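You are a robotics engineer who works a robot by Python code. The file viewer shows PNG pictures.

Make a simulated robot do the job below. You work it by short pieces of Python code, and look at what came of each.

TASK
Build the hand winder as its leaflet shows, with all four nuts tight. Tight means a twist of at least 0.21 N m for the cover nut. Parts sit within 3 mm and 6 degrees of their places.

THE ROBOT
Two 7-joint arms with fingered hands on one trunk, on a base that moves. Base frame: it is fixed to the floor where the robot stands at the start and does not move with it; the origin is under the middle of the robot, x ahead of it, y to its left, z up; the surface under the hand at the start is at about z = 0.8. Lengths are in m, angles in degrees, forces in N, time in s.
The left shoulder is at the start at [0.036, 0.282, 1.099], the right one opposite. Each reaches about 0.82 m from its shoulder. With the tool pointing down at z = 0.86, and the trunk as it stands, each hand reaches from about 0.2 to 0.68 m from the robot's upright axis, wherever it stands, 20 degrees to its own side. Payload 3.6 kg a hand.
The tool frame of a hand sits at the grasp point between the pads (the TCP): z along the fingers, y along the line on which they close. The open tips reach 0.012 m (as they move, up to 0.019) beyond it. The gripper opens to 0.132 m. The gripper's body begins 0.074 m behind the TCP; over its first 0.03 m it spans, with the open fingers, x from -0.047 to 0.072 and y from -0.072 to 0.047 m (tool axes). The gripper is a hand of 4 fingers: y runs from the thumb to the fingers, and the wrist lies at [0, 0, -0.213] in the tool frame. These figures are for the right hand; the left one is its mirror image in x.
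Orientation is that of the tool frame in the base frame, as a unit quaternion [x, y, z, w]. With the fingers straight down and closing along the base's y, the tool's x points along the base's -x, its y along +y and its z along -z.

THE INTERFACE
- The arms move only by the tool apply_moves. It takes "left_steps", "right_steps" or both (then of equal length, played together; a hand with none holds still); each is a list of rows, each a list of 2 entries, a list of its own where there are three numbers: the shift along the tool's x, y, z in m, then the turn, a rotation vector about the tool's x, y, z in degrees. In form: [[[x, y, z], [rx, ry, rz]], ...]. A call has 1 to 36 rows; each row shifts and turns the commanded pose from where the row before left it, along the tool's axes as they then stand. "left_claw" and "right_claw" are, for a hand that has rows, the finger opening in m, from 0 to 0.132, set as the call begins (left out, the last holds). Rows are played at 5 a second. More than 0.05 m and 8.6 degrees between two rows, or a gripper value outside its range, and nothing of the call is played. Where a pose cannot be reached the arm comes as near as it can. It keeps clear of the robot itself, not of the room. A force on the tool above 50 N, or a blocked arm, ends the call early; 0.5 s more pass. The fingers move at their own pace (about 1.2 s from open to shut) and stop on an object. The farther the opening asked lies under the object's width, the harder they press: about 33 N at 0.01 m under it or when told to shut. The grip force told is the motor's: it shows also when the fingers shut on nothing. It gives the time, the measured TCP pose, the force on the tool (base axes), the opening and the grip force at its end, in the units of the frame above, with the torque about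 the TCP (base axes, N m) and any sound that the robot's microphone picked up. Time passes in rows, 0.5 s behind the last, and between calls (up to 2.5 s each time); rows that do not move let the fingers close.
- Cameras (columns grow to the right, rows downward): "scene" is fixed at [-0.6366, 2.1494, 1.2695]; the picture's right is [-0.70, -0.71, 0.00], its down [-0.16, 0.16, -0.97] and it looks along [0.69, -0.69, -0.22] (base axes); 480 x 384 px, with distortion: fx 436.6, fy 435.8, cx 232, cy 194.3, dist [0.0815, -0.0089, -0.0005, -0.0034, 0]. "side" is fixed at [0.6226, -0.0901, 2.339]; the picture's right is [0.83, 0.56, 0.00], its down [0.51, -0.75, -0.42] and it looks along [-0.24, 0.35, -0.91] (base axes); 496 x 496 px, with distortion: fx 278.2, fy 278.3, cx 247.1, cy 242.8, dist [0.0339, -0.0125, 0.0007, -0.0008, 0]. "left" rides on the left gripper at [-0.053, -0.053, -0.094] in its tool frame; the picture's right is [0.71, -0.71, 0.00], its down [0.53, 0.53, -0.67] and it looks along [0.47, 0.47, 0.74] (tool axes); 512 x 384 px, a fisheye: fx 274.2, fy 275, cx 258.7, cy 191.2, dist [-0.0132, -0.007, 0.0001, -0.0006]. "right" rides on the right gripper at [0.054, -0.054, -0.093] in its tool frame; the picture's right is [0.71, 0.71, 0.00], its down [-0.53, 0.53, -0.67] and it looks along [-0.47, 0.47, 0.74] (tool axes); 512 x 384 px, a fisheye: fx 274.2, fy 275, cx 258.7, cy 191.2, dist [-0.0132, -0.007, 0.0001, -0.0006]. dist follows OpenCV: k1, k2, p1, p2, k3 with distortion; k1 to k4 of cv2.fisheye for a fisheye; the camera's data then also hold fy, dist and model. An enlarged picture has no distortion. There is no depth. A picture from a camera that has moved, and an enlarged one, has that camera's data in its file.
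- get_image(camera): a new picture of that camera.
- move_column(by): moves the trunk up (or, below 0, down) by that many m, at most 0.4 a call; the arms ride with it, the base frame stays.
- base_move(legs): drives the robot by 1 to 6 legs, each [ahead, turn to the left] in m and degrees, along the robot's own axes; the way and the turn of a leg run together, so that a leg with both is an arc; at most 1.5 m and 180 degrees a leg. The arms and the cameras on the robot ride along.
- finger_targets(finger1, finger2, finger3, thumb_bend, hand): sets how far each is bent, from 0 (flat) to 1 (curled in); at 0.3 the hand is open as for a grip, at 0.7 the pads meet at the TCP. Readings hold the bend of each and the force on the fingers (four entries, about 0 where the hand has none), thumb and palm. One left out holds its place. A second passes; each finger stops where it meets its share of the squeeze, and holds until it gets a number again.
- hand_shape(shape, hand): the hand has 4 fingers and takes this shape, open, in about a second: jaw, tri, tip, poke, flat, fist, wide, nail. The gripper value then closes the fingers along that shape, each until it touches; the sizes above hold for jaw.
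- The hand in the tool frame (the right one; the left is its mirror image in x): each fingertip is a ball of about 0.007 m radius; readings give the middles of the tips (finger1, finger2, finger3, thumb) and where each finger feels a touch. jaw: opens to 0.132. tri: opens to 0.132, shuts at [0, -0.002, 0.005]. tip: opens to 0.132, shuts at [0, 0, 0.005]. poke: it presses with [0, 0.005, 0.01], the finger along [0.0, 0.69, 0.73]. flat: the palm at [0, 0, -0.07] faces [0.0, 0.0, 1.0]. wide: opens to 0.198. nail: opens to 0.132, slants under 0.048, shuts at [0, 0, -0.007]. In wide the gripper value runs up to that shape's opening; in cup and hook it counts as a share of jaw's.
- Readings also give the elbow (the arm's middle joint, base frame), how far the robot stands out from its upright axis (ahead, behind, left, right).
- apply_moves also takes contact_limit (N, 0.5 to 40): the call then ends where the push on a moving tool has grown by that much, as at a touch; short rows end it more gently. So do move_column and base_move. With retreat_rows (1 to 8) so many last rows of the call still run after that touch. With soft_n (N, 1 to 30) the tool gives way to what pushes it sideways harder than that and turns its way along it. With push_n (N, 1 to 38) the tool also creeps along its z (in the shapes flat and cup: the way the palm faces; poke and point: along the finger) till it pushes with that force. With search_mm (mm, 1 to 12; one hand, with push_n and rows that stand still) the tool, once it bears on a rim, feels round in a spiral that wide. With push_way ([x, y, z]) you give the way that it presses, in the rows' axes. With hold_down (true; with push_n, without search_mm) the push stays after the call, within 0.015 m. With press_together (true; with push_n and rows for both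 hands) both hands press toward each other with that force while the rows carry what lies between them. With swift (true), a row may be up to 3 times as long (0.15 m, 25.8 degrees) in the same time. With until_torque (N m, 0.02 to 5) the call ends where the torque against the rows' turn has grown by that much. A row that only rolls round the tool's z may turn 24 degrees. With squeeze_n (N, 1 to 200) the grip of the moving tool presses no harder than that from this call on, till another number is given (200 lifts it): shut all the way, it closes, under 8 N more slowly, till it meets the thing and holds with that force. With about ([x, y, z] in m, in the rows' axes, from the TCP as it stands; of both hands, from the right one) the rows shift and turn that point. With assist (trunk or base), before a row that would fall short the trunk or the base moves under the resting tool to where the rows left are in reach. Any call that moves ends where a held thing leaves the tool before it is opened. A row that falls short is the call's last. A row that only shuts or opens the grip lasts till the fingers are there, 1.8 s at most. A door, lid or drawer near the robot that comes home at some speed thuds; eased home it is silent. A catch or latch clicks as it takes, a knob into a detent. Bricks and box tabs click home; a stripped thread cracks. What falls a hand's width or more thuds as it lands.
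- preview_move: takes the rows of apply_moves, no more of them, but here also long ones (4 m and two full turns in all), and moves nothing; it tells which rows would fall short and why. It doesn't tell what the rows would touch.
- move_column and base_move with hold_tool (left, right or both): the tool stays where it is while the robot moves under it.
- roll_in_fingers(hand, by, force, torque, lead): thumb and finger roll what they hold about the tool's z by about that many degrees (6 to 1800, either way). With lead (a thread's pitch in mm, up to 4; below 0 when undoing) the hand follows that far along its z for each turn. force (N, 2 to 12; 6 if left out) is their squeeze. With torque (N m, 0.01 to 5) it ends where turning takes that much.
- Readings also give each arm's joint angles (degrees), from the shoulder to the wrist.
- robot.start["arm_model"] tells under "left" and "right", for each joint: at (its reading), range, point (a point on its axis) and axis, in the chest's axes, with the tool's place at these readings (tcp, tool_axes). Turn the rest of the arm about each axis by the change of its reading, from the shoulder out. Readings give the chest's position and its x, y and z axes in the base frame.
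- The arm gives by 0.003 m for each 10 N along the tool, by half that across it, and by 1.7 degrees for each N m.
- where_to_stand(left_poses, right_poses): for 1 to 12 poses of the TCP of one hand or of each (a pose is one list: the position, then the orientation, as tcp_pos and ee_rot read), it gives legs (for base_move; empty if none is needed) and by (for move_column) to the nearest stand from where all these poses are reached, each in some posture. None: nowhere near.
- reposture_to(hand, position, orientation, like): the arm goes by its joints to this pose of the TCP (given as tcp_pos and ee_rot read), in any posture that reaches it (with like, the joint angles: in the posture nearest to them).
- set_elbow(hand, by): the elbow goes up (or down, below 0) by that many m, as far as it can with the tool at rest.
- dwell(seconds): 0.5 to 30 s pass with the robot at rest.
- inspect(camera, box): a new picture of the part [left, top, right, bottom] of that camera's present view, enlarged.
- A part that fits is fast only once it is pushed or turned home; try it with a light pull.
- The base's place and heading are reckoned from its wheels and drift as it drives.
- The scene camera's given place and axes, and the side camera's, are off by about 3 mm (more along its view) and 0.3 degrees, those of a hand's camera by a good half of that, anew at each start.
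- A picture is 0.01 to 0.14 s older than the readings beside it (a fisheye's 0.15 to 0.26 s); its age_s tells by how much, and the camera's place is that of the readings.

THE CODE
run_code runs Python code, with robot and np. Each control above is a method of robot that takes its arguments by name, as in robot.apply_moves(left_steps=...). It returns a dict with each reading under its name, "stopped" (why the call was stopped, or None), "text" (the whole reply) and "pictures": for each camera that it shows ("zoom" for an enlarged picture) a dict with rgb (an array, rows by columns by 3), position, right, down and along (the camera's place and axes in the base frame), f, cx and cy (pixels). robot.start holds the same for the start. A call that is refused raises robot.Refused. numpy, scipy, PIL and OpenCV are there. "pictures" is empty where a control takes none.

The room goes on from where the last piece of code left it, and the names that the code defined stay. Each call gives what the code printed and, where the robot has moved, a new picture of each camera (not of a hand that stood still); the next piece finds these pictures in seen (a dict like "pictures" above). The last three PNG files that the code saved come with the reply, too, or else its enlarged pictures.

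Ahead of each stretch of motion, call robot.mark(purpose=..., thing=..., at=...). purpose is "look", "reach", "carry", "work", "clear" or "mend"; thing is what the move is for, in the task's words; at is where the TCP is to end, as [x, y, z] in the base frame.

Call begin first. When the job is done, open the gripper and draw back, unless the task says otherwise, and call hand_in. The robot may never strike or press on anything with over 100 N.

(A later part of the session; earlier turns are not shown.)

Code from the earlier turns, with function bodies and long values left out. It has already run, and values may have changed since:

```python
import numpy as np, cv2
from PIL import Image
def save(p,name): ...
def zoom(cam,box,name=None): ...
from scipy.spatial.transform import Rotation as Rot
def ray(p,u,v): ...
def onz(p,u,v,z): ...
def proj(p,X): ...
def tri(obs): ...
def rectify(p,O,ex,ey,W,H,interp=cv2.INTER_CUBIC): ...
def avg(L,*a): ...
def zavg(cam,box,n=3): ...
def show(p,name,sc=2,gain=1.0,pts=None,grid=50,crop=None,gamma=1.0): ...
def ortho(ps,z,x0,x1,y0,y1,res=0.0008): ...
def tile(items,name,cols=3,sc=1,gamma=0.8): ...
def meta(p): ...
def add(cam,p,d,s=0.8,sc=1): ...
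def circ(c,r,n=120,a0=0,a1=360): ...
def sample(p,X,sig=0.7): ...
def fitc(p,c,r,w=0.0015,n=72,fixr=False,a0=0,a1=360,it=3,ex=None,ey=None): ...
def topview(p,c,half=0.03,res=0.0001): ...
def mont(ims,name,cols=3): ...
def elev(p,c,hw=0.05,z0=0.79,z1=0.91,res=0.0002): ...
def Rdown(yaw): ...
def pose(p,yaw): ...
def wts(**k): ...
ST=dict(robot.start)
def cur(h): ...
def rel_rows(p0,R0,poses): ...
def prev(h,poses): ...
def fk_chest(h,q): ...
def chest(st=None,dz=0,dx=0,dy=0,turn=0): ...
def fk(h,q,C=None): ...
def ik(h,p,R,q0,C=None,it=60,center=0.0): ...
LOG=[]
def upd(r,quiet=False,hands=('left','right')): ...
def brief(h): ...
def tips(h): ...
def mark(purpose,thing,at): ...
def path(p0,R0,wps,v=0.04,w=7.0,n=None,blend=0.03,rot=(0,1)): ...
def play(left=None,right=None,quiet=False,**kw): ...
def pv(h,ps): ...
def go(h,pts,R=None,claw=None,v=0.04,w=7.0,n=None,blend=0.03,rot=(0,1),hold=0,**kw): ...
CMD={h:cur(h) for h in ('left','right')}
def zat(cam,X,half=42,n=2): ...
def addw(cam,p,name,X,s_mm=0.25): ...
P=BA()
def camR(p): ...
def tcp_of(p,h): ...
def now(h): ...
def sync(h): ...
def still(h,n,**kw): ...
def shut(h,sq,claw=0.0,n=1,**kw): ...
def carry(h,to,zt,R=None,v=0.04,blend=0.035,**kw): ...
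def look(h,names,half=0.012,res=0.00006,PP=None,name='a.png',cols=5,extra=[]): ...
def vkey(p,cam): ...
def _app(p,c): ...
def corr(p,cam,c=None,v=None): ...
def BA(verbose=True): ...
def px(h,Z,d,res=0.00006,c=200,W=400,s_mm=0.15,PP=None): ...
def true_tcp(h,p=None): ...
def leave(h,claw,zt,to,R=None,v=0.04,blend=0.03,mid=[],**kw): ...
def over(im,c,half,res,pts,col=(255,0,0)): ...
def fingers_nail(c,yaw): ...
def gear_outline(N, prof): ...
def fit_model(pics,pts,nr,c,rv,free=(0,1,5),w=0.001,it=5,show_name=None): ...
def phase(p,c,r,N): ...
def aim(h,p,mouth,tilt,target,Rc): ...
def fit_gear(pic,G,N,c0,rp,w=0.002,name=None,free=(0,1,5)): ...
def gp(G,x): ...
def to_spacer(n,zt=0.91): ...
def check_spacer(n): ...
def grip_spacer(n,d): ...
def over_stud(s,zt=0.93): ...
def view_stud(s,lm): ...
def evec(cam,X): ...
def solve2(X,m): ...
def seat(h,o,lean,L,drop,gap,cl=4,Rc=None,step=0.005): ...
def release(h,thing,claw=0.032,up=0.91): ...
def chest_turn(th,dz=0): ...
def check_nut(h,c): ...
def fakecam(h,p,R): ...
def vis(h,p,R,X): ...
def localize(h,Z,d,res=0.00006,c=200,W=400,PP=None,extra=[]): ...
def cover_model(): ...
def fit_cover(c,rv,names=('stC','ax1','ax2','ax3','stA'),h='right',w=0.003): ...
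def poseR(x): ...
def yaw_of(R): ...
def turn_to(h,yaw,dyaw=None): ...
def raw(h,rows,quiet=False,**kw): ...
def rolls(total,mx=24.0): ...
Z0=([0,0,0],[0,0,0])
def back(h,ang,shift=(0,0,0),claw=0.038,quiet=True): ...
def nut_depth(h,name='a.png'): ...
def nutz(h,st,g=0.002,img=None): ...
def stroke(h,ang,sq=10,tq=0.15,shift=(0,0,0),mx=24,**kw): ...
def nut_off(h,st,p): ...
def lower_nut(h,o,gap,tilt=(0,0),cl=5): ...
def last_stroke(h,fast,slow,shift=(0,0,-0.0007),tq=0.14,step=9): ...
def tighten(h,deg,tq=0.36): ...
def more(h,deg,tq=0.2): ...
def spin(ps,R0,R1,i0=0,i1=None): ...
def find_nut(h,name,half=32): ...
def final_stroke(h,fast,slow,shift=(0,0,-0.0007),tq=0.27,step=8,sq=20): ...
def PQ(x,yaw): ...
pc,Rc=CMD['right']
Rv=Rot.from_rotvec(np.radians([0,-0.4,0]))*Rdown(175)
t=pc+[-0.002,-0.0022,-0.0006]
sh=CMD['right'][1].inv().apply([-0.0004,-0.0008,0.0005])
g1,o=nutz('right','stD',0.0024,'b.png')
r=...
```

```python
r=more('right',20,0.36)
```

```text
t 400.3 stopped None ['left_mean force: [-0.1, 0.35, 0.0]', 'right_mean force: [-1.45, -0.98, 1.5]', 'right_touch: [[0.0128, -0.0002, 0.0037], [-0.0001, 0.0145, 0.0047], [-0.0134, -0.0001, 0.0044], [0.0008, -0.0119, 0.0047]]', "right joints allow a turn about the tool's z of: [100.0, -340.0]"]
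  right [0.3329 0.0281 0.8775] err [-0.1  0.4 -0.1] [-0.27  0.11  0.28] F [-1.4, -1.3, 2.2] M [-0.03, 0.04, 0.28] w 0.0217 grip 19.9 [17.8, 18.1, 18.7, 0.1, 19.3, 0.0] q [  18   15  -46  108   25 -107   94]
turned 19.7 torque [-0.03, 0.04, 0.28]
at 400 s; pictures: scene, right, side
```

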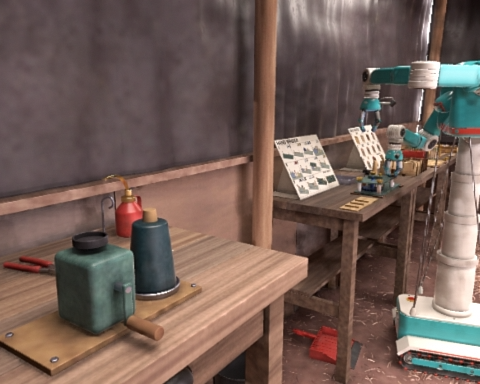

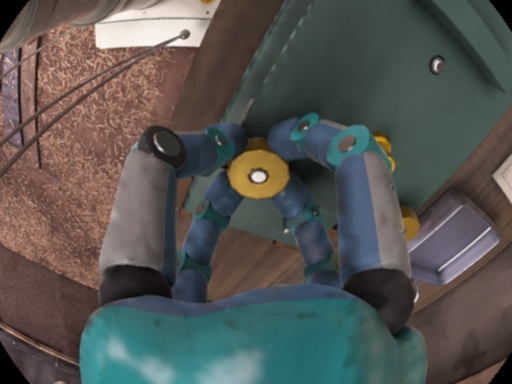

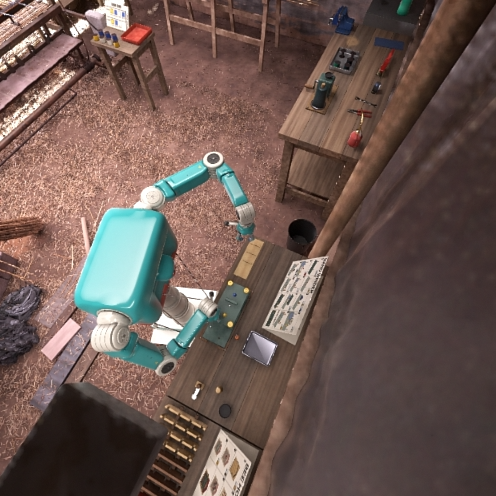

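```python
r=more('right',10,0.12)
```

```text
t 401.7 stopped None ['left_mean force: [-0.07, 0.27, -0.28]', 'right_mean force: [0.27, 1.68, -0.04]', 'right_touch: [[0.0135, 0.0, 0.0028], [-0.0001, 0.014, 0.0031], [-0.0138, -0.0002, 0.0029], [-0.0003, -0.0119, 0.0045]]', "right joints allow a turn about the tool's z of: [90.0, -350.0]"]
  right [0.3328 0.028  0.8772] err [-0.2  0.3 -0.4] [-0.2   0.59  0.07] F [0.0, 1.4, -0.2] M [-0.03, 0.01, 0.22] w 0.0217 grip 20.3 [17.6, 17.3, 16.8, 0.0, 17.2, 0.1] q [  16   13  -44  107   22 -108  102]
turned 10.2 torque [-0.03, 0.01, 0.22]
at 402 s; pictures: scene, right, side
```

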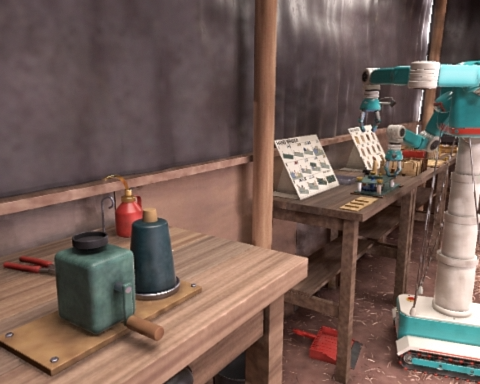

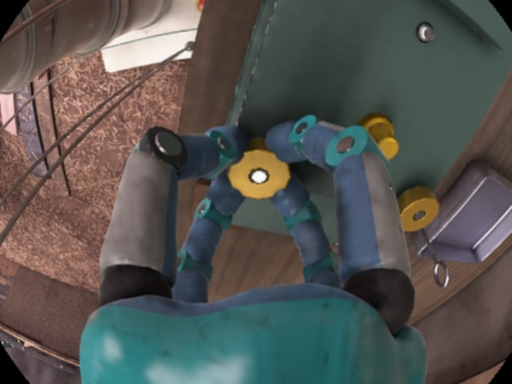

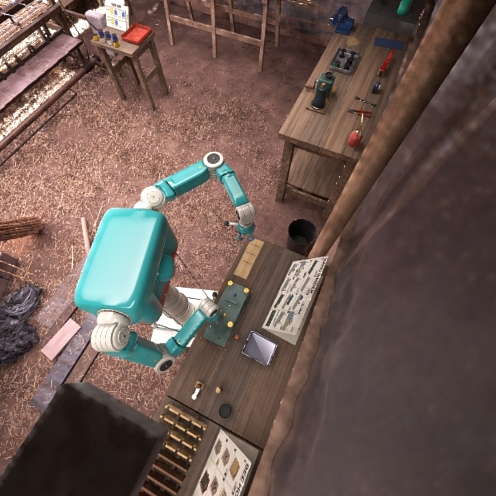

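```python
g4,o=nutz('right','stD',-0.0005); tips('right')
print([l for l in r['text'].split('\n') if not l.startswith(('left_','right_'))])
```

```text
nut top - stud tip -0.49 mm stud-tcp [ 1.97 -0.29  0.36] r 13.03 fit 0.043
  tips [[15.1, 0.3, 2.7], [0.2, 15.3, 2.9], [-14.9, -0.5, 2.7], [-0.5, -14.0, 4.3]]
['clock: 401.7', "right joints allow a turn about the tool's z of: [90.0, -350.0]", 'trunk travel left (down, up): [-0.594, 0.082]', 'robot x, y, heading: [0.0121, -0.0224, 28.7]', 'stands out: [0.491, 0.254, 0.551, 0.394]', 'chest position: [0.0115, -0.0253, 1.3175]', 'chest axes: [[0.8795, 0.4759, -0.0026], [-0.4759, 0.8795, -0.0001], [0.0022, 0.0013, 1.0]]']
at 402 s; pictures: a.png
```

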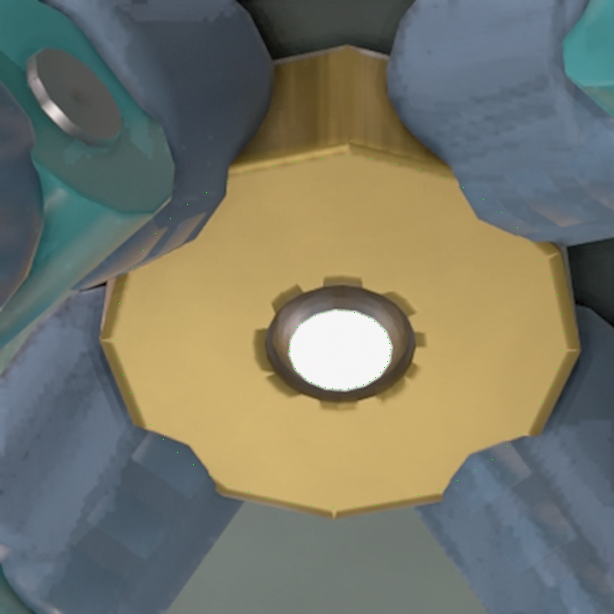

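```python
sh=CMD['right'][1].inv().apply([0.0008,-0.0002,0.0016])
mark('mend','cover nut',CMD['right'][0])
r=raw('right',[Z0,(sh,[0,0,0])],right_claw=0.036,quiet=True)
mark('work','cover nut',CMD['right'][0])
y0=yaw_of(cur('right')[1])
r=raw('right',[Z0,Z0]+[([0,0,0],[0,0,2.5])]*5+[Z0]*2,squeeze_n=20,until_torque=0.38,right_claw=0.0); tips('right')
print('turned',y0-yaw_of(cur('right')[1]),r['right_moment'])
g4,o=nutz('right','stD',-0.0005)
```

```text
t 407.4 stopped None ['left_mean force: [0.2, 0.12, -0.16]', 'right_mean force: [-0.31, 0.96, -0.07]', 'right_touch: [[0.013, 0.0007, 0.0049], [-0.0011, 0.014, 0.004], [-0.0126, -0.0015, 0.0048], [0.0006, -0.0125, 0.0041]]', "right joints allow a turn about the tool's z of: [80.0, -360.0]"]
  right [0.331  0.0283 0.8789] err [-2.8  0.8 -0.3] [-0.26  0.51  0.77] F [-1.8, -0.2, 0.1] M [0.01, 0.02, 0.35] w 0.0234 grip 20.1 [19.3, 17.7, 19.4, 0.0, 18.7, 0.0] q [  15   11  -42  107   19 -109  111]
  tips [[16.6, 0.6, 4.7], [-0.4, 16.7, 4.1], [-16.7, -0.4, 4.7], [0.2, -16.1, 4.3]]
turned 11.481638812436373 [0.01, 0.02, 0.35]
nut top - stud tip -0.57 mm stud-tcp [1.28 0.25 0.2 ] r 12.97 fit 0.017
at 407 s; pictures: scene, right, side, a.png
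```

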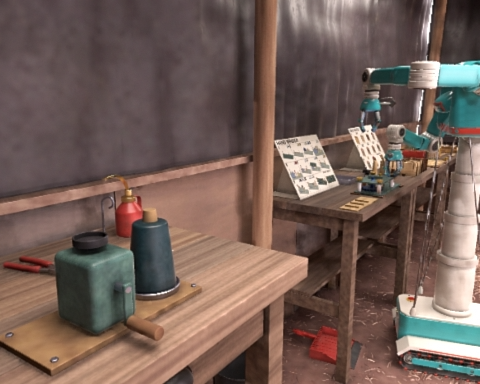

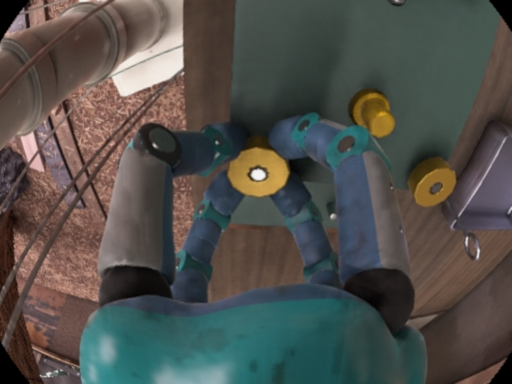

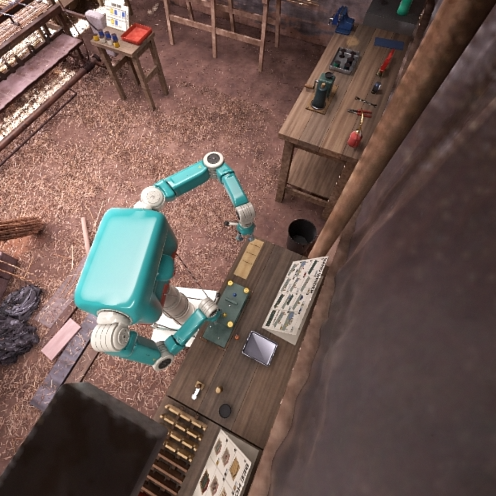

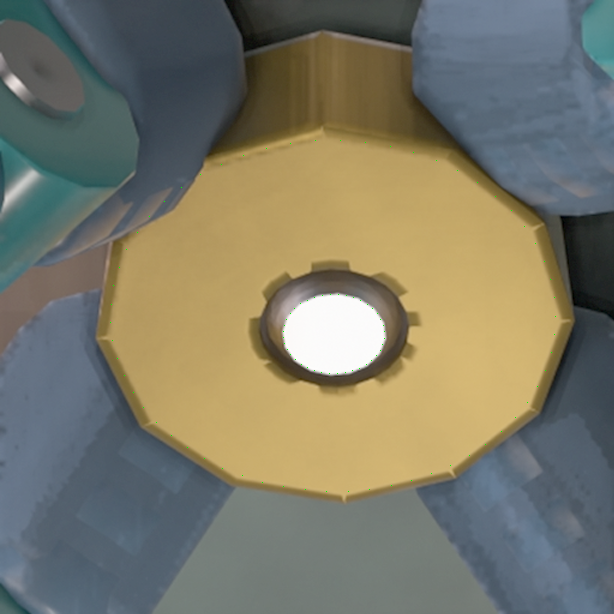

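```python
zd=corr(zat('side',np.array([0.58,-0.31,0.82]),half=32,n=3),'side'); mont([topview(zd,np.array([0.57,-0.30,0.82]),0.16,0.0004)],'a.png',1)
pc,Rc=CMD['right']; print(yaw_of(Rc))
tD=np.r_[P['drum'][:2],0.875]
ps=[CMD['right']]+path(pc,Rc,([[pc[0],pc[1],0.94],[0.52,-0.16,0.95],[tD[0],tD[1],0.94],tD],Rc),n=20,blend=0.035)
ps=spin(ps,Rc,Rdown(9),1,19)
rows=rel_rows(pc,Rc,ps); print(max(np.linalg.norm(r[1]) for r in rows),max(np.linalg.norm(r[0]) for r in rows),sum(r[1][2] for r in rows))
pv('right',ps+[(np.r_[tD[:2],0.8245],ps[-1][1])])
for nm in ('guide','peg'): print(nm,[(round(np.linalg.norm((q-P[nm])[:2]),3),round(q[2],3)) for q,_ in ps if np.linalg.norm((q-P[nm])[:2])<0.1])
```

```text
-121.9489408369688
7.702899759183206 0.03499059739996291 -130.9483320389892
every row is in reach
guide [(np.float64(0.1), np.float64(0.945))]
peg [(np.float64(0.076), np.float64(0.949)), (np.float64(0.042), np.float64(0.948)), (np.float64(0.016), np.float64(0.946)), (np.float64(0.034), np.float64(0.944)), (np.float64(0.066), np.float64(0.941)), (np.float64(0.087), np.float64(0.924)), (np.float64(0.091), np.float64(0.903)), (np.float64(0.091), np.float64(0.887)), (np.float64(0.091), np.float64(0.878)), (np.float64(0.091), np.float64(0.875))]
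at 407 s; pictures: scene, side, a.png
```

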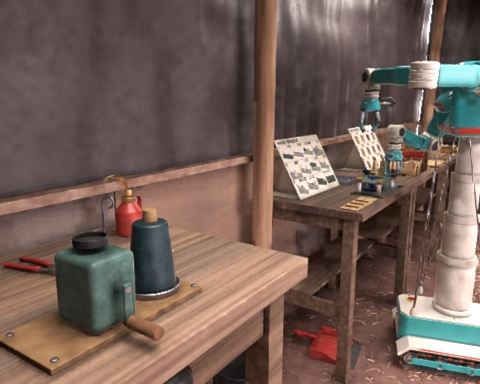

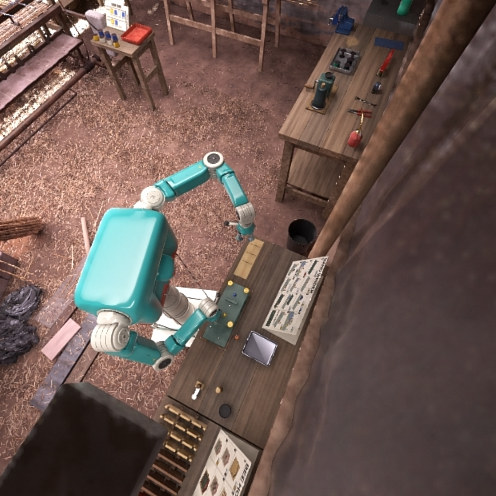

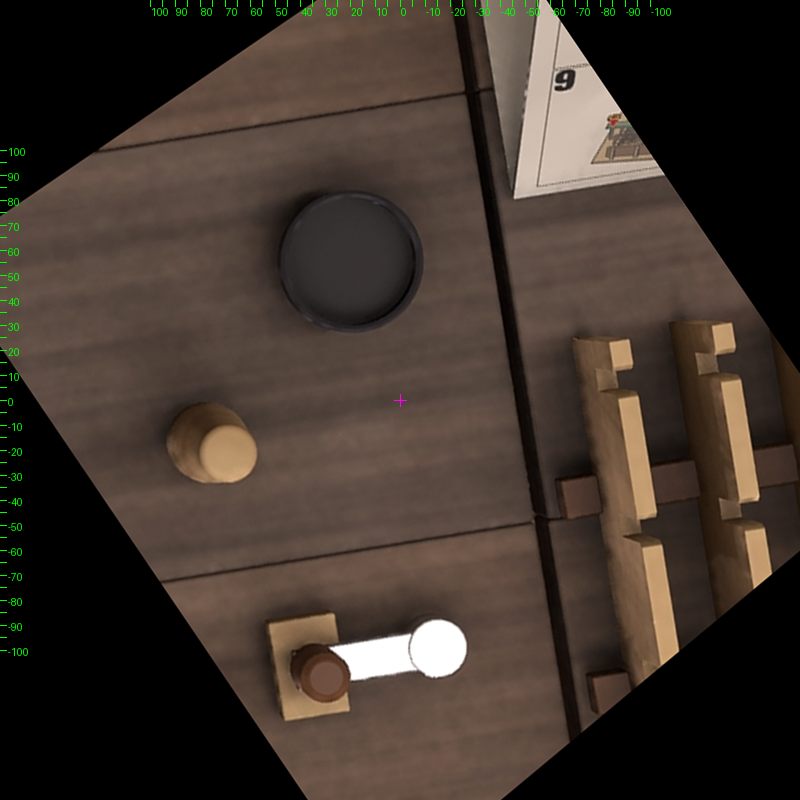

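```python
mark('clear','cover nut',[pc[0],pc[1],0.93])
still('right',1,right_claw=0.045,quiet=True)
tD=np.r_[P['drum'][:2],0.872]
ps=path(pc,Rc,([[pc[0],pc[1],0.94],[0.56,-0.17,0.95],[tD[0],tD[1],0.94],tD],Rc),n=19,blend=0.035)
ps=spin(ps,Rc,Rdown(-15),1,16)
rows=rel_rows(pc,Rc,ps); print(max(np.linalg.norm(r[1]) for r in rows),max(np.linalg.norm(r[0]) for r in rows))
for nm in ('guide','peg'): print(nm,[(round(float(np.linalg.norm((q-P[nm])[:2])),3),round(float(q[2]),3)) for q,_ in ps if np.linalg.norm((q-P[nm])[:2])<0.1])
mark('reach','drum',np.r_[tD[:2],0.8245])
r=play(right=ps[:3],quiet=True) if False else None
r=play(right=ps)
pr,Rr=now('right'); z=corr(zat('right',P['drum'],half=70),'right')
cn,rn,en=fitc(z,P['drum'],0.028,w=0.003,it=5); print(cn,rn,en,'tcp',pr,'cmd',CMD['right'][0])
mont([topview(z,cn,0.04,0.0001)],'a.png',1)
```

```text
7.63924960316533 0.037314920718365445
guide [(0.094, 0.943), (0.092, 0.944)]
peg [(0.094, 0.948), (0.063, 0.949), (0.037, 0.948), (0.036, 0.945), (0.062, 0.942), (0.086, 0.927), (0.091, 0.904), (0.091, 0.886), (0.091, 0.876), (0.091, 0.872)]
t 413.4 stopped None ["right joints allow a turn about the tool's z of: [280.0, -140.0]"]
  right [ 0.6232 -0.2808  0.8731] err [-2.3 -1.4  1.1] [-0.52  0.42 -0.29] F [0.8, 0.4, 0.5] M [-0.04, 0.0, 0.01] w 0.0452 grip 0.0 [0.0, 0.1, 0.0, 0.1, 0.1, 0.0] q [ 27  63 -44  75  71 -70 -35]
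[ 0.6259 -0.2798  0.8255] 0.02721959193646066 9.699208157366043e-05 tcp [ 0.6227 -0.2805  0.8721] cmd [ 0.6255 -0.2794  0.872 ]
at 413 s; pictures: scene, right, side, a.png
```

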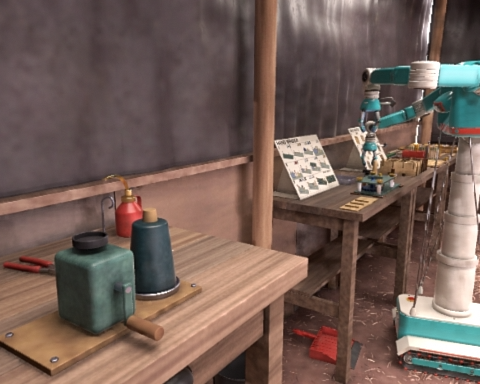

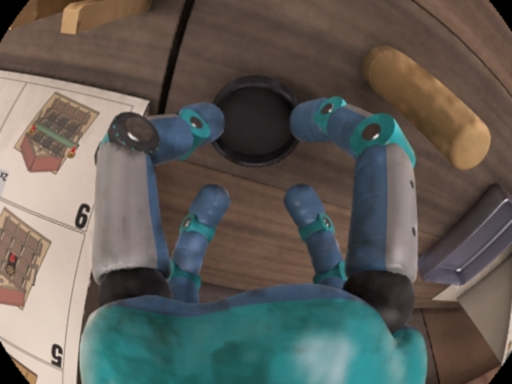

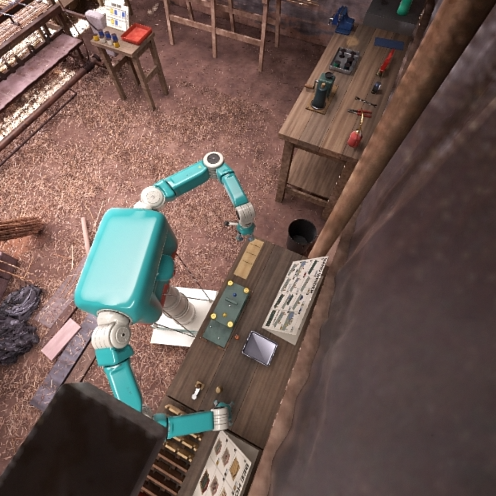

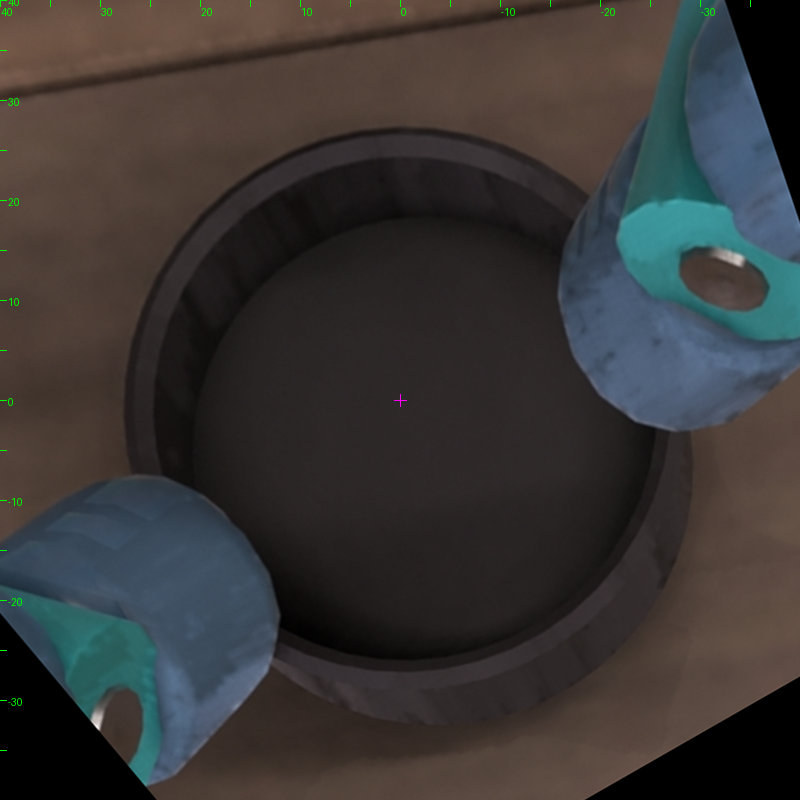

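```python
t=np.array([0.6284,-0.2786,0.8243])
Rg=Rot.from_rotvec(np.radians([0.45,-0.35,0]))*Rdown(-15)
r=go('right',[[t[0],t[1],0.855],t],Rg,n=6,blend=0.015,claw=0.074)
pr,Rr=now('right'); z=corr(zat('right',np.r_[pr[:2],0.8255],half=90),'right')
cn,rn,en=fitc(z,np.r_[pr[:2],0.8255],0.0273,w=0.002,it=5); print('drum-tcp',(cn-pr)*1000,rn,en)
mont([topview(z,cn,0.05,0.00015)],'a.png',1)
```

```text
t 414.9 stopped None ["right joints allow a turn about the tool's z of: [280.0, -130.0]"]
  right [ 0.6263 -0.28    0.8246] err [-2.1 -1.4  0.3] [-0.68  0.38  0.18] F [0.5, -0.5, -0.1] M [-0.03, -0.03, -0.01] w 0.0738 grip 0.2 [0.0, 0.0, 0.0, 0.0, 0.0, 0.2] q [ 27  57 -45  66  69 -66 -39]
drum-tcp [-0.4428 -1.25    1.4855] 0.026634723368583496 4.171110463156381e-05
at 415 s; pictures: scene, right, side, a.png
```

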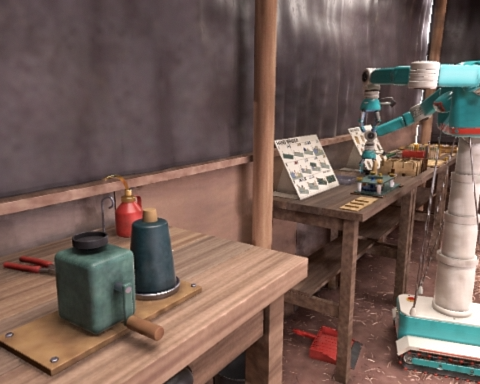

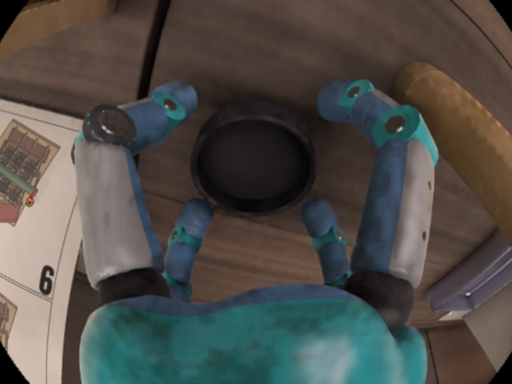

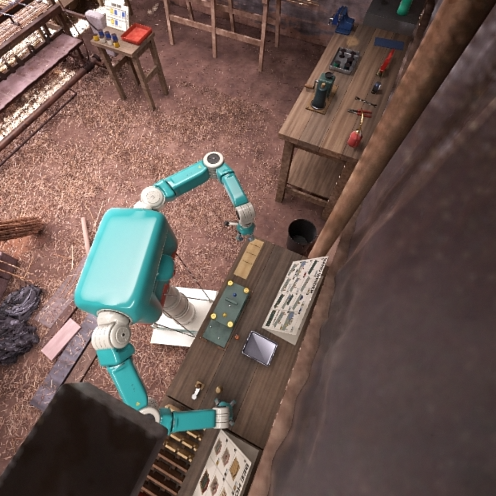

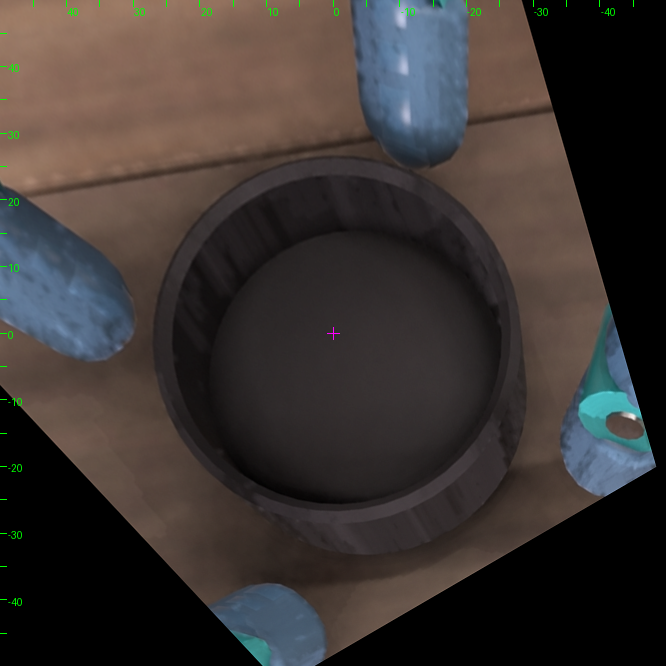

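```python
pc,Rc=CMD['right']; t=pc+[0.0005,-0.0006,-0.0008]
r=play(right=[(t,Rc)]*3,right_claw=0.0,squeeze_n=12); tips('right')
pr,Rr=now('right'); z=corr(zat('right',np.r_[pr[:2],0.8255],half=90),'right'); show(z,'a.png',1.5,gamma=0.45,grid=0)
```

```text
t 416.0 stopped None ['left_mean force: [0.01, -0.07, -0.03]', 'right_mean force: [-0.04, -0.16, 0.43]', 'right_touch: [[0.0281, 0.0002, 0.0055], [-0.0002, 0.0283, 0.0059], [-0.0286, 0.0009, 0.0058], [0.0004, -0.0279, 0.0065]]', "right joints allow a turn about the tool's z of: [280.0, -130.0]"]
  right [ 0.6266 -0.2806  0.8236] err [-2.3 -1.4  0.1] [-0.68  0.38  0.18] F [-0.8, 0.2, 0.8] M [-0.02, 0.03, -0.01] w 0.0513 grip 5.7 [1.3, 1.1, 1.3, 0.0, 1.9, 0.0] q [ 27  57 -45  65  69 -66 -40]
  tips [[32.9, 0.3, 6.0], [-0.1, 34.1, 5.2], [-34.3, 0.6, 5.7], [-0.6, -32.8, 5.9]]
at 416 s; pictures: scene, right, side, a.png
```

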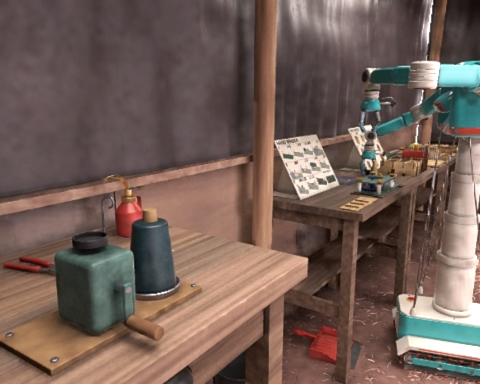

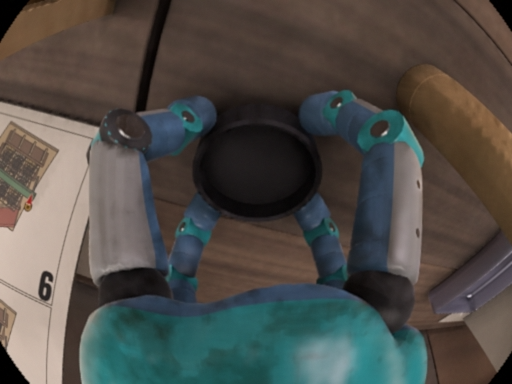

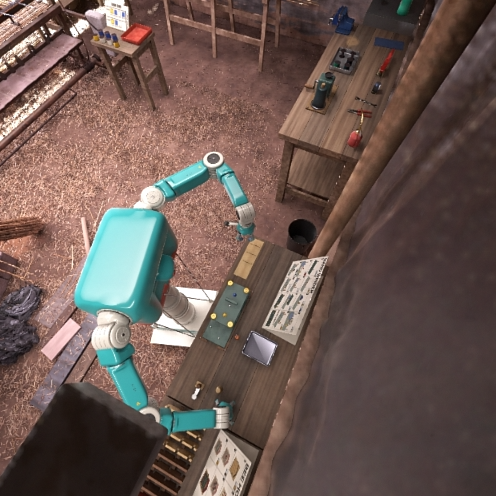

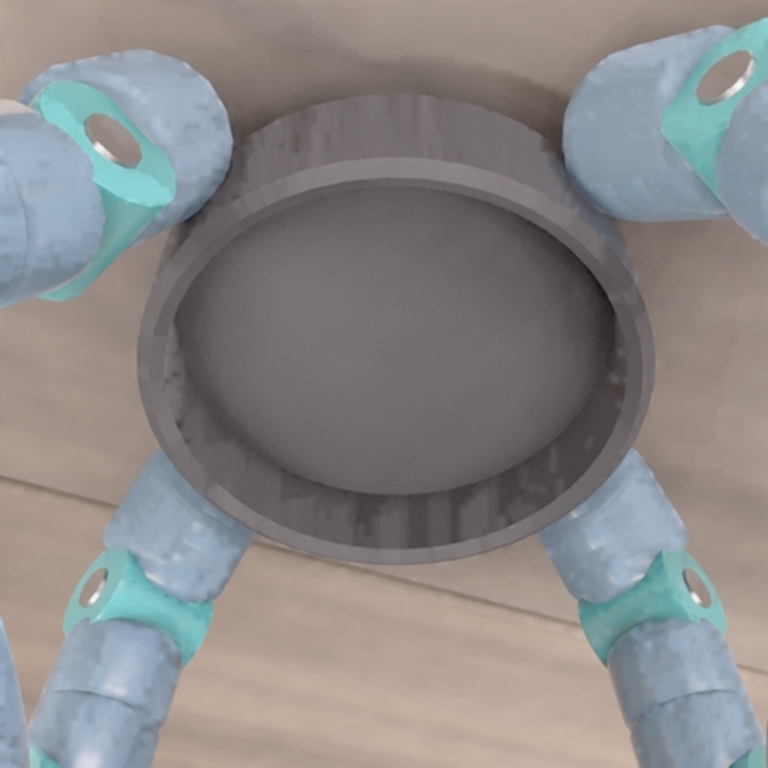

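```python
pc,Rc=CMD['right']; tB=np.r_[P['brassT'][:2],0.914]+[0.001,0,0]
names=['stA','stB','stC','stD','ax2','blueT','sNR','sFR','pPeg','pGuide','guide']
print(dict(zip(names,vis('right',tB,Rdown(9),np.array([P[n] for n in names])).round().astype(int).tolist())))
r=still('right',1,quiet=True); print(ST['right_finger forces'])
assert min(np.array(ST['right_finger forces'])[[0,1,2,4]])>5
ps=path(pc,Rc,([[pc[0],pc[1],0.95],[tB[0],tB[1],0.95],tB],Rc),n=17,blend=0.035)
ps=spin(ps,Rc,Rot.from_rotvec(np.radians([0.2,-0.3,0]))*Rdown(9),5,15)
rows=rel_rows(pc,Rc,ps); print(max(np.linalg.norm(r[1]) for r in rows),max(np.linalg.norm(r[0]) for r in rows))
mark('carry','drum',tB)
r=play(right=ps); tips('right')
```

```text
{'stA': 0, 'stB': 19, 'stC': 0, 'stD': 33, 'ax2': 0, 'blueT': 0, 'sNR': 0, 'sFR': 48, 'pPeg': 23, 'pGuide': 0, 'guide': 19}
[10.2, 10.2, 10.4, 0.1, 10.1, 0.0]
2.666877940016579 0.04459387196834322
t 420.3 stopped None ['right_touch: [[0.0268, 0.0, 0.0051], [-0.0004, 0.0275, 0.0063], [-0.0275, 0.0009, 0.0046], [-0.0002, -0.027, 0.0066]]', "right joints allow a turn about the tool's z of: [200.0, -190.0]"]
  right [0.3745 0.0681 0.9148] err [-1.1  0.4  0.8] [-0.18  0.07 -0.05] F [-1.1, 0.4, 0.0] M [-0.01, -0.02, -0.03] w 0.0518 grip 12.2 [10.3, 10.1, 10.5, 0.1, 10.0, 0.0] q [ 45  26 -63 101  51 -94   4]
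  tips [[31.1, 0.7, 4.6], [-0.6, 32.3, 5.0], [-31.9, 0.1, 5.3], [-0.8, -30.9, 5.0]]
at 420 s; pictures: scene, right, side
```

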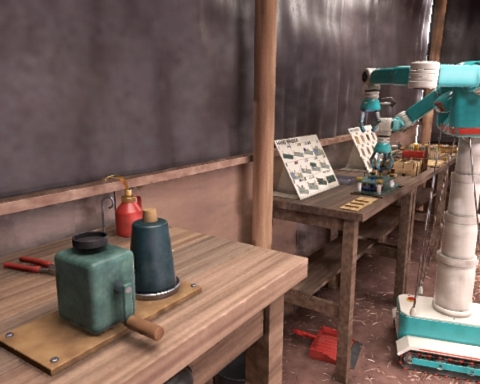

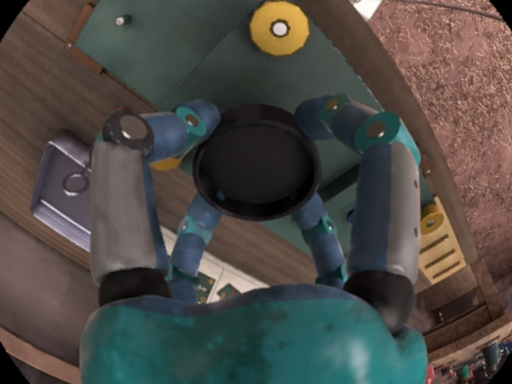

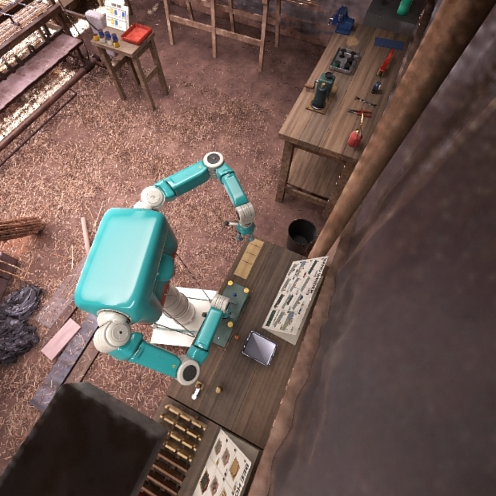

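```python
Z=look('right',['stB','stD','sFR','pPeg','guide'],cols=3)
X0=P['brassT']+[0,0,0.012]
zl=corr(zat('left',X0,half=28,n=3),'left'); zs=corr(zat('scene',X0,half=12,n=4),'scene')
mont([elev(zl,P['brassT'],0.04,0.85,0.94,0.00012),elev(zs,P['brassT'],0.04,0.85,0.94,0.00012)],'b.png',2); print(evec('left',X0),evec('scene',X0))
```

```text
[-0.8827 -0.47  ] [-0.8992 -0.4375]
at 420 s; pictures: a.png, b.png
```

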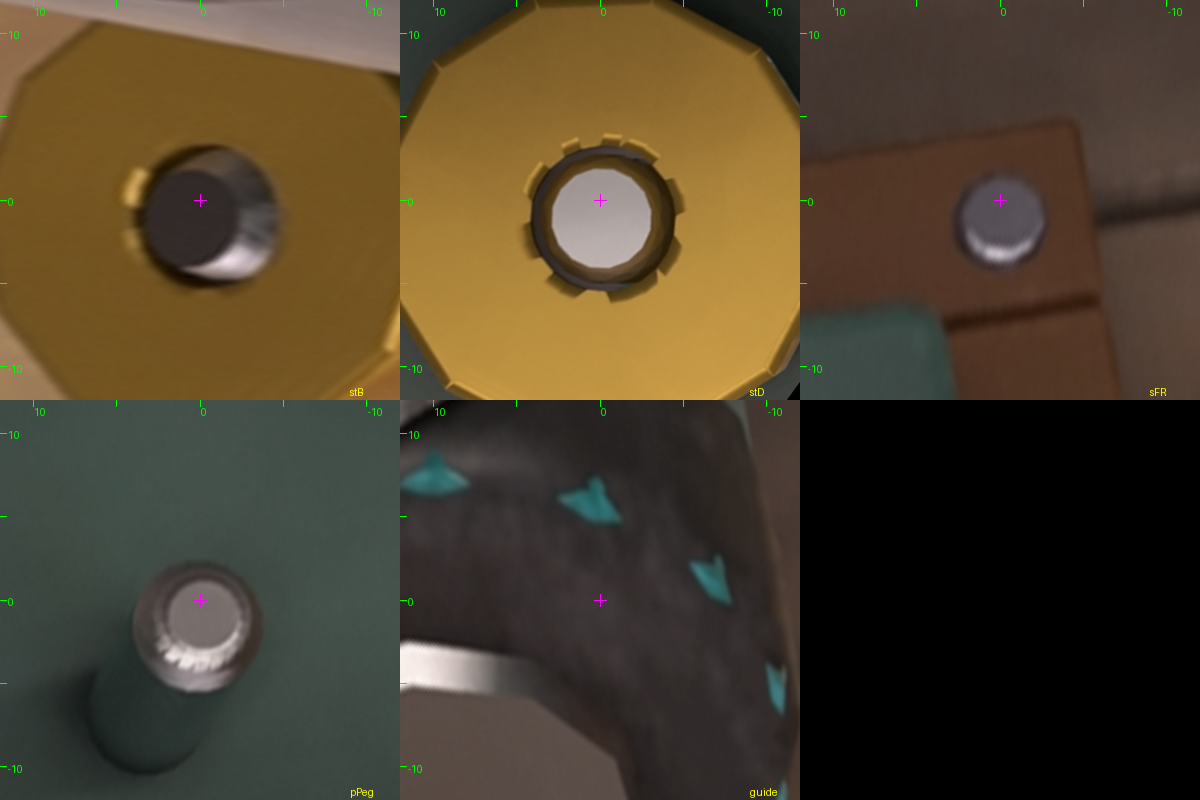

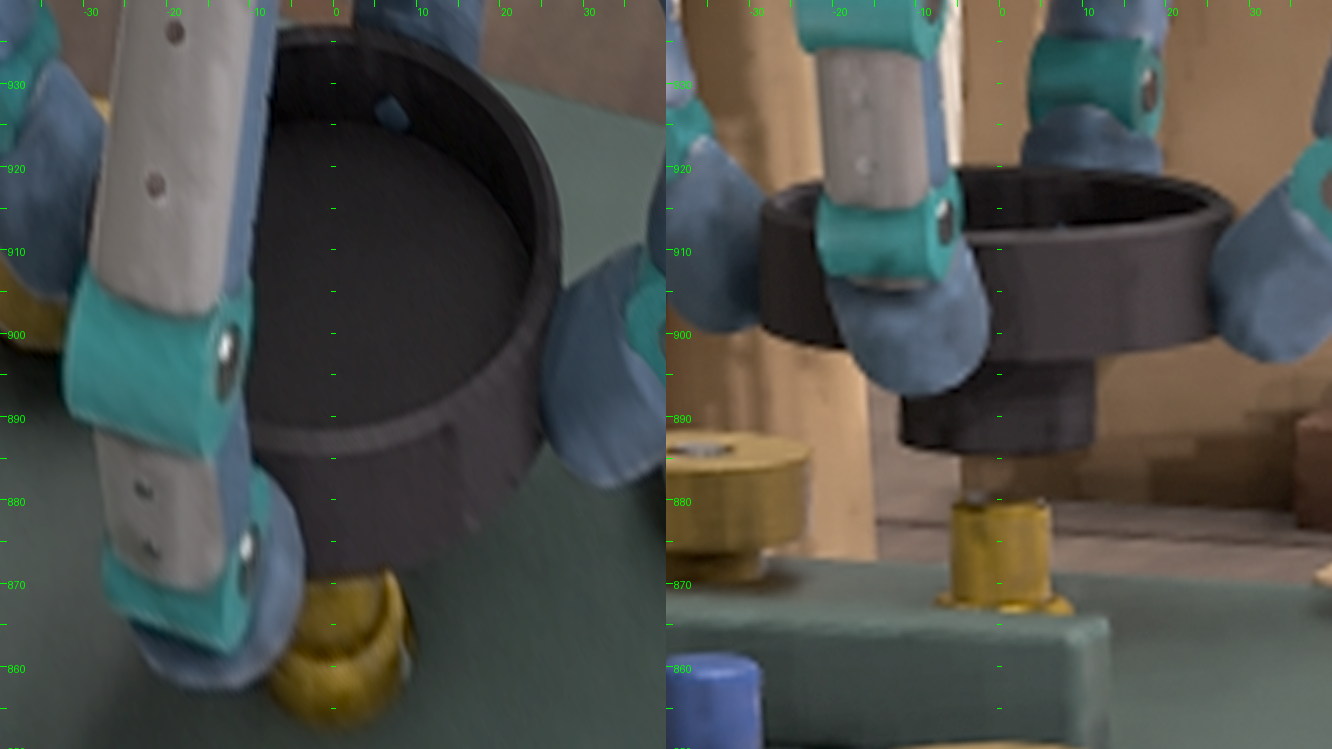

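```python
p,R=localize('right',Z,{'stB':(191,217),'stD':(601,218),'sFR':(1002,217),'pPeg':(203,613)})
z=corr(zat('right',p,half=85,n=3),'right')
for dz in (-0.001,0.0005,0.002):
    cn,rn,en=fitc(z,p+[0,0,dz],0.0272,w=0.0012,it=5); print(dz,'drum-tcp',((cn-p)*1000).round(2),round(rn*1e3,2),'drum-tip',((cn-P['brassT'])*1000).round(2),en)
mont([elev(z,P['brassT'],0.04,0.85,0.96,0.00012)],'a.png',1); print(evec('right',X0))
```

```text
res mm [ 0.03 -0.02 -0.13  0.08 -0.09  0.06  0.16 -0.11] tcp [0.3743 0.0689 0.9137] err [-1.3  1.2 -0.3] [-0.22  0.06 -0.13]
-0.001 drum-tcp [-0.03  1.17 -1.  ] 27.55 drum-tip [-0.31  2.37 32.39] 8.455903899744492e-05
0.0005 drum-tcp [ 0.33 -0.22  0.5 ] 27.33 drum-tip [ 0.06  0.99 33.89] 8.918643627457664e-05
0.002 drum-tcp [0.03 0.41 2.  ] 27.8 drum-tip [-0.24  1.62 35.39] 5.456479813757796e-05
[ 0.7868 -0.6172]
at 420 s; pictures: a.png
```

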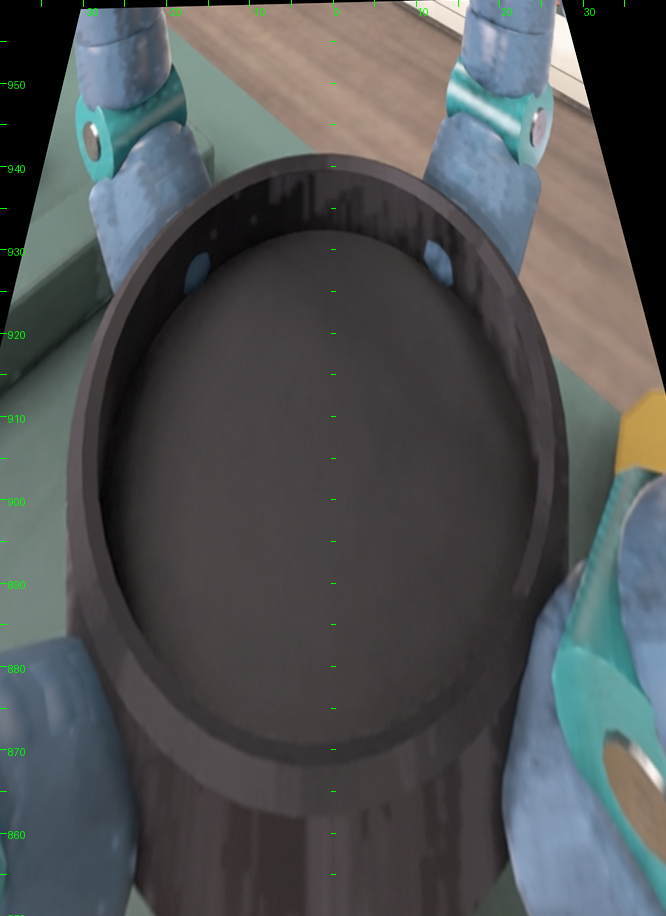

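```python
pc,Rc=CMD['right']; t=pc-[-0.0004,0.0017,0]
ps=[(t-[0,0,d],Rc) for d in (0.003,0.0058,0.008,0.0105,0.0135,0.0165,0.019,0.021,0.023)]
mark('carry','drum',t-[0,0,0.0205])
r=play(right=ps,contact_limit=6); tips('right'); print(now('right')[0])
zs=corr(zat('scene',P['brassT'],half=12,n=4),'scene'); mont([elev(zs,P['brassT'],0.04,0.85,0.92,0.00012)],'a.png',1)
```

```text
t 422.9 stopped stopped in row 9 (right hand): the force on the tool changed by as much as was asked; the commanded pose now lies on the row's line, as far along as the tool got ['right_touch: [[0.0272, -0.0004, 0.0057], [-0.0003, 0.0273, 0.005], [-0.0276, -0.0002, 0.0052], [0.0001, -0.0266, 0.0062]]', "right joints allow a turn about the tool's z of: [200.0, -190.0]", 'heard: snap', "stopped in row 9 (right hand): the force on the tool changed by as much as was asked; the commanded pose now lies on the row's line, as far along as the tool got"]
  right [0.3754 0.0668 0.8945] err [0. 0. 0.] [-0.18  0.07 -0.05] F [0.3, 0.4, 2.3] M [-0.04, 0.03, -0.01] w 0.0515 grip 11.9 [10.4, 10.5, 10.7, 0.0, 10.7, 0.0] q [ 44  25 -64  98  49 -92   2]
  tips [[31.1, 0.7, 4.6], [-0.6, 32.3, 5.0], [-31.9, 0.1, 5.3], [-0.8, -30.9, 5.0]]
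[0.3737 0.067  0.8955]
at 423 s; pictures: scene, right, side, a.png
```

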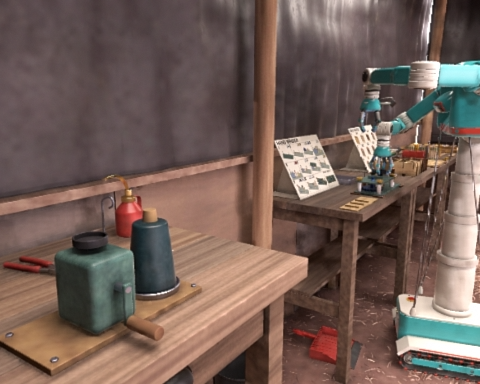

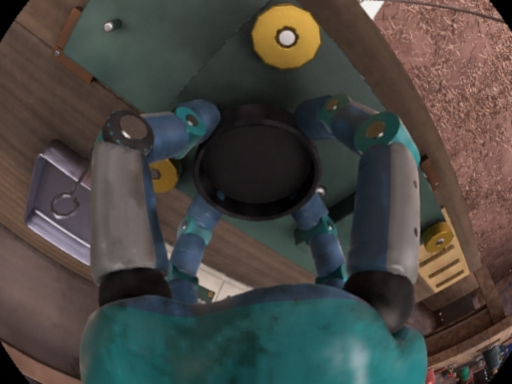

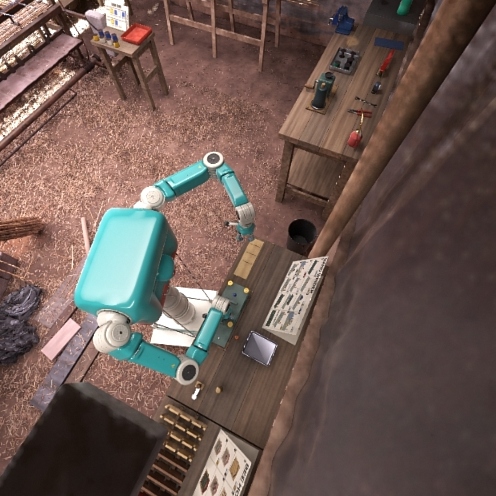

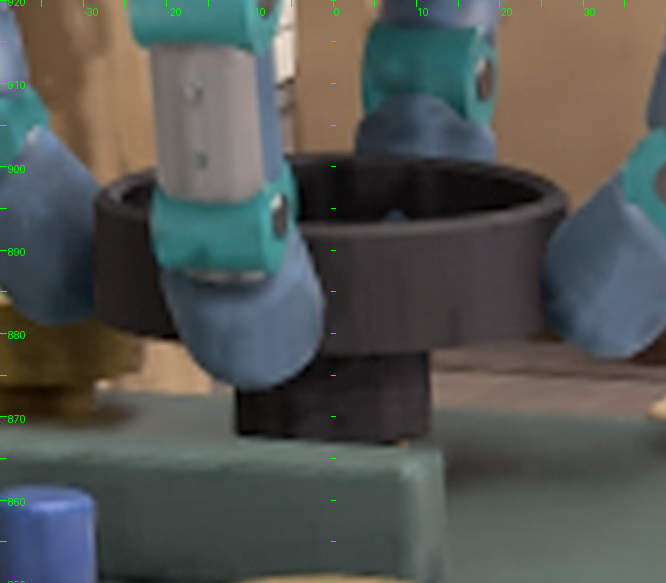

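```python
for L_ in LOG:
    hs=[l for l in L_['text'].split('\n') if l.startswith('heard')]
    if hs: print(L_['clock'],hs,L_.get('left_tcp_pos'),L_.get('right_tcp_pos'))
print(len(LOG), LOG[0]['clock'], [L_['clock'] for L_ in LOG][:80])
```

```text
422.9 ['heard: snap'] [0.2782, 0.4026, 1.1287] [0.3754, 0.0668, 0.8945]
169 2.2 [2.2, 5.2, 6.3, 7.9, 11.3, 12.1, 14.4, 15.6, 19.9, 20.8, 22.1, 25.8, 28.3, 29.6, 30.1, 31.1, 33.4, 34.3, 36.0, 38.3, 39.2, 40.5, 41.2, 42.3, 43.6, 46.5, 47.4, 48.7, 51.3, 52.8, 56.5, 57.3, 58.6, 59.9, 64.2, 65.1, 66.9, 68.4, 71.7, 72.6, 74.3, 76.1, 79.8, 82.2, 83.3, 85.8, 87.4, 88.6, 89.0, 90.3, 93.6, 96.0, 97.3, 100.1, 101.5, 102.2, 103.0, 106.1, 109.3, 111.2, 114.1, 115.6, 117.3, 120.1, 120.9, 122.7, 123.9, 126.7, 127.6, 129.2, 131.2, 135.2, 136.4, 138.7, 139.7, 141.2, 144.1, 148.1, 149.4, 152.5]
at 423 s; pictures: none, as the robot has not moved
```

```python
for L_ in LOG:
    for h in ('left','right'):
        q=np.array(L_.get(h+'_tcp_pos'))
        if np.linalg.norm(q[:2]-P['ax2'][:2])<0.012 or np.linalg.norm(q[:2]-P['collar'][:2])<0.012:
            print(L_['clock'],h,q,L_[h+'_ft_force'],L_[h+'_width'],L_[h+'_finger_force'],(L_['stopped'] or '')[:40])
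import glob; print(len(glob.glob('*.png')), [f for f in glob.glob('*') if 'zoom' not in f][:60])
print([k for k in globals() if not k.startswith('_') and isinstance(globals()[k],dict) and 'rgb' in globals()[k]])
```

```text
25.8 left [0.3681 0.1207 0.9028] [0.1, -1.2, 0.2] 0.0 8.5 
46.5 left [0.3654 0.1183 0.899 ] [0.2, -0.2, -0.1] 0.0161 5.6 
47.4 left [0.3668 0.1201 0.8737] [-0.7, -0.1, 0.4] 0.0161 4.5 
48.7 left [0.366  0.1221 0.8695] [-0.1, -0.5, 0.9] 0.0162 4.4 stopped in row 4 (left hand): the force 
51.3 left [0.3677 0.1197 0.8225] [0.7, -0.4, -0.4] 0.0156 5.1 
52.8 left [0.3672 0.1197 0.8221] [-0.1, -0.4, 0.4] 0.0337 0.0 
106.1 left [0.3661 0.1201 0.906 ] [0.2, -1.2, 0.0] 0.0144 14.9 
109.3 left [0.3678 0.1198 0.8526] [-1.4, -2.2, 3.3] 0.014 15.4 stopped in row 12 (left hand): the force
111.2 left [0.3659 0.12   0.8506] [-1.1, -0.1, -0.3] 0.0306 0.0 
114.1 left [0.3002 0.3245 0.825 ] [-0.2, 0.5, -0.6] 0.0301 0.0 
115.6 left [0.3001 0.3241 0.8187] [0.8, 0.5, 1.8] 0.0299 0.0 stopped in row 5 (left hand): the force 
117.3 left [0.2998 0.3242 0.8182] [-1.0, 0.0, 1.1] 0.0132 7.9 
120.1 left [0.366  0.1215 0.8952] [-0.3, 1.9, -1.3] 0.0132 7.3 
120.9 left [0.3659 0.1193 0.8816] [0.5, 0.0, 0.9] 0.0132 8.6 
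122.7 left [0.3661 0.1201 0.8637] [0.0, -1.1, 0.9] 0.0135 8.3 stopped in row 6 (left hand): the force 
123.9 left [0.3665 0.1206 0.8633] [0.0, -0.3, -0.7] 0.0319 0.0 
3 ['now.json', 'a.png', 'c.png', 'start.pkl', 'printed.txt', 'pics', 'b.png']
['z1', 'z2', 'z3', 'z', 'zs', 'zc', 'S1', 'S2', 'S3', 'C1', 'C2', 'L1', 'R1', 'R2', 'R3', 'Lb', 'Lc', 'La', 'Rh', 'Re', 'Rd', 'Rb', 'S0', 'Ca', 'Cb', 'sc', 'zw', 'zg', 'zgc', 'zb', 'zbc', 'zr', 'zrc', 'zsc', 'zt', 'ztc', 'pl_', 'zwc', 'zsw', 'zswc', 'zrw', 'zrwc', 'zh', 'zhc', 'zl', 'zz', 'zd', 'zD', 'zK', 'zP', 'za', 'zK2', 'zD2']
at 423 s; pictures: none, as the robot has not moved
```

```python
fs=sorted(glob.glob('pics/*')); print(len(fs),fs[:5],fs[-3:])
im=Image.open(fs[-1]); print(im.info)
```

```text
3574 ['pics/000_left.json', 'pics/000_left.png', 'pics/000_right.json', 'pics/000_right.png', 'pics/000_scene.json'] ['pics/998_zoom.png', 'pics/999_zoom.json', 'pics/999_zoom.png']
{}
at 423 s; pictures: none, as the robot has not moved
```

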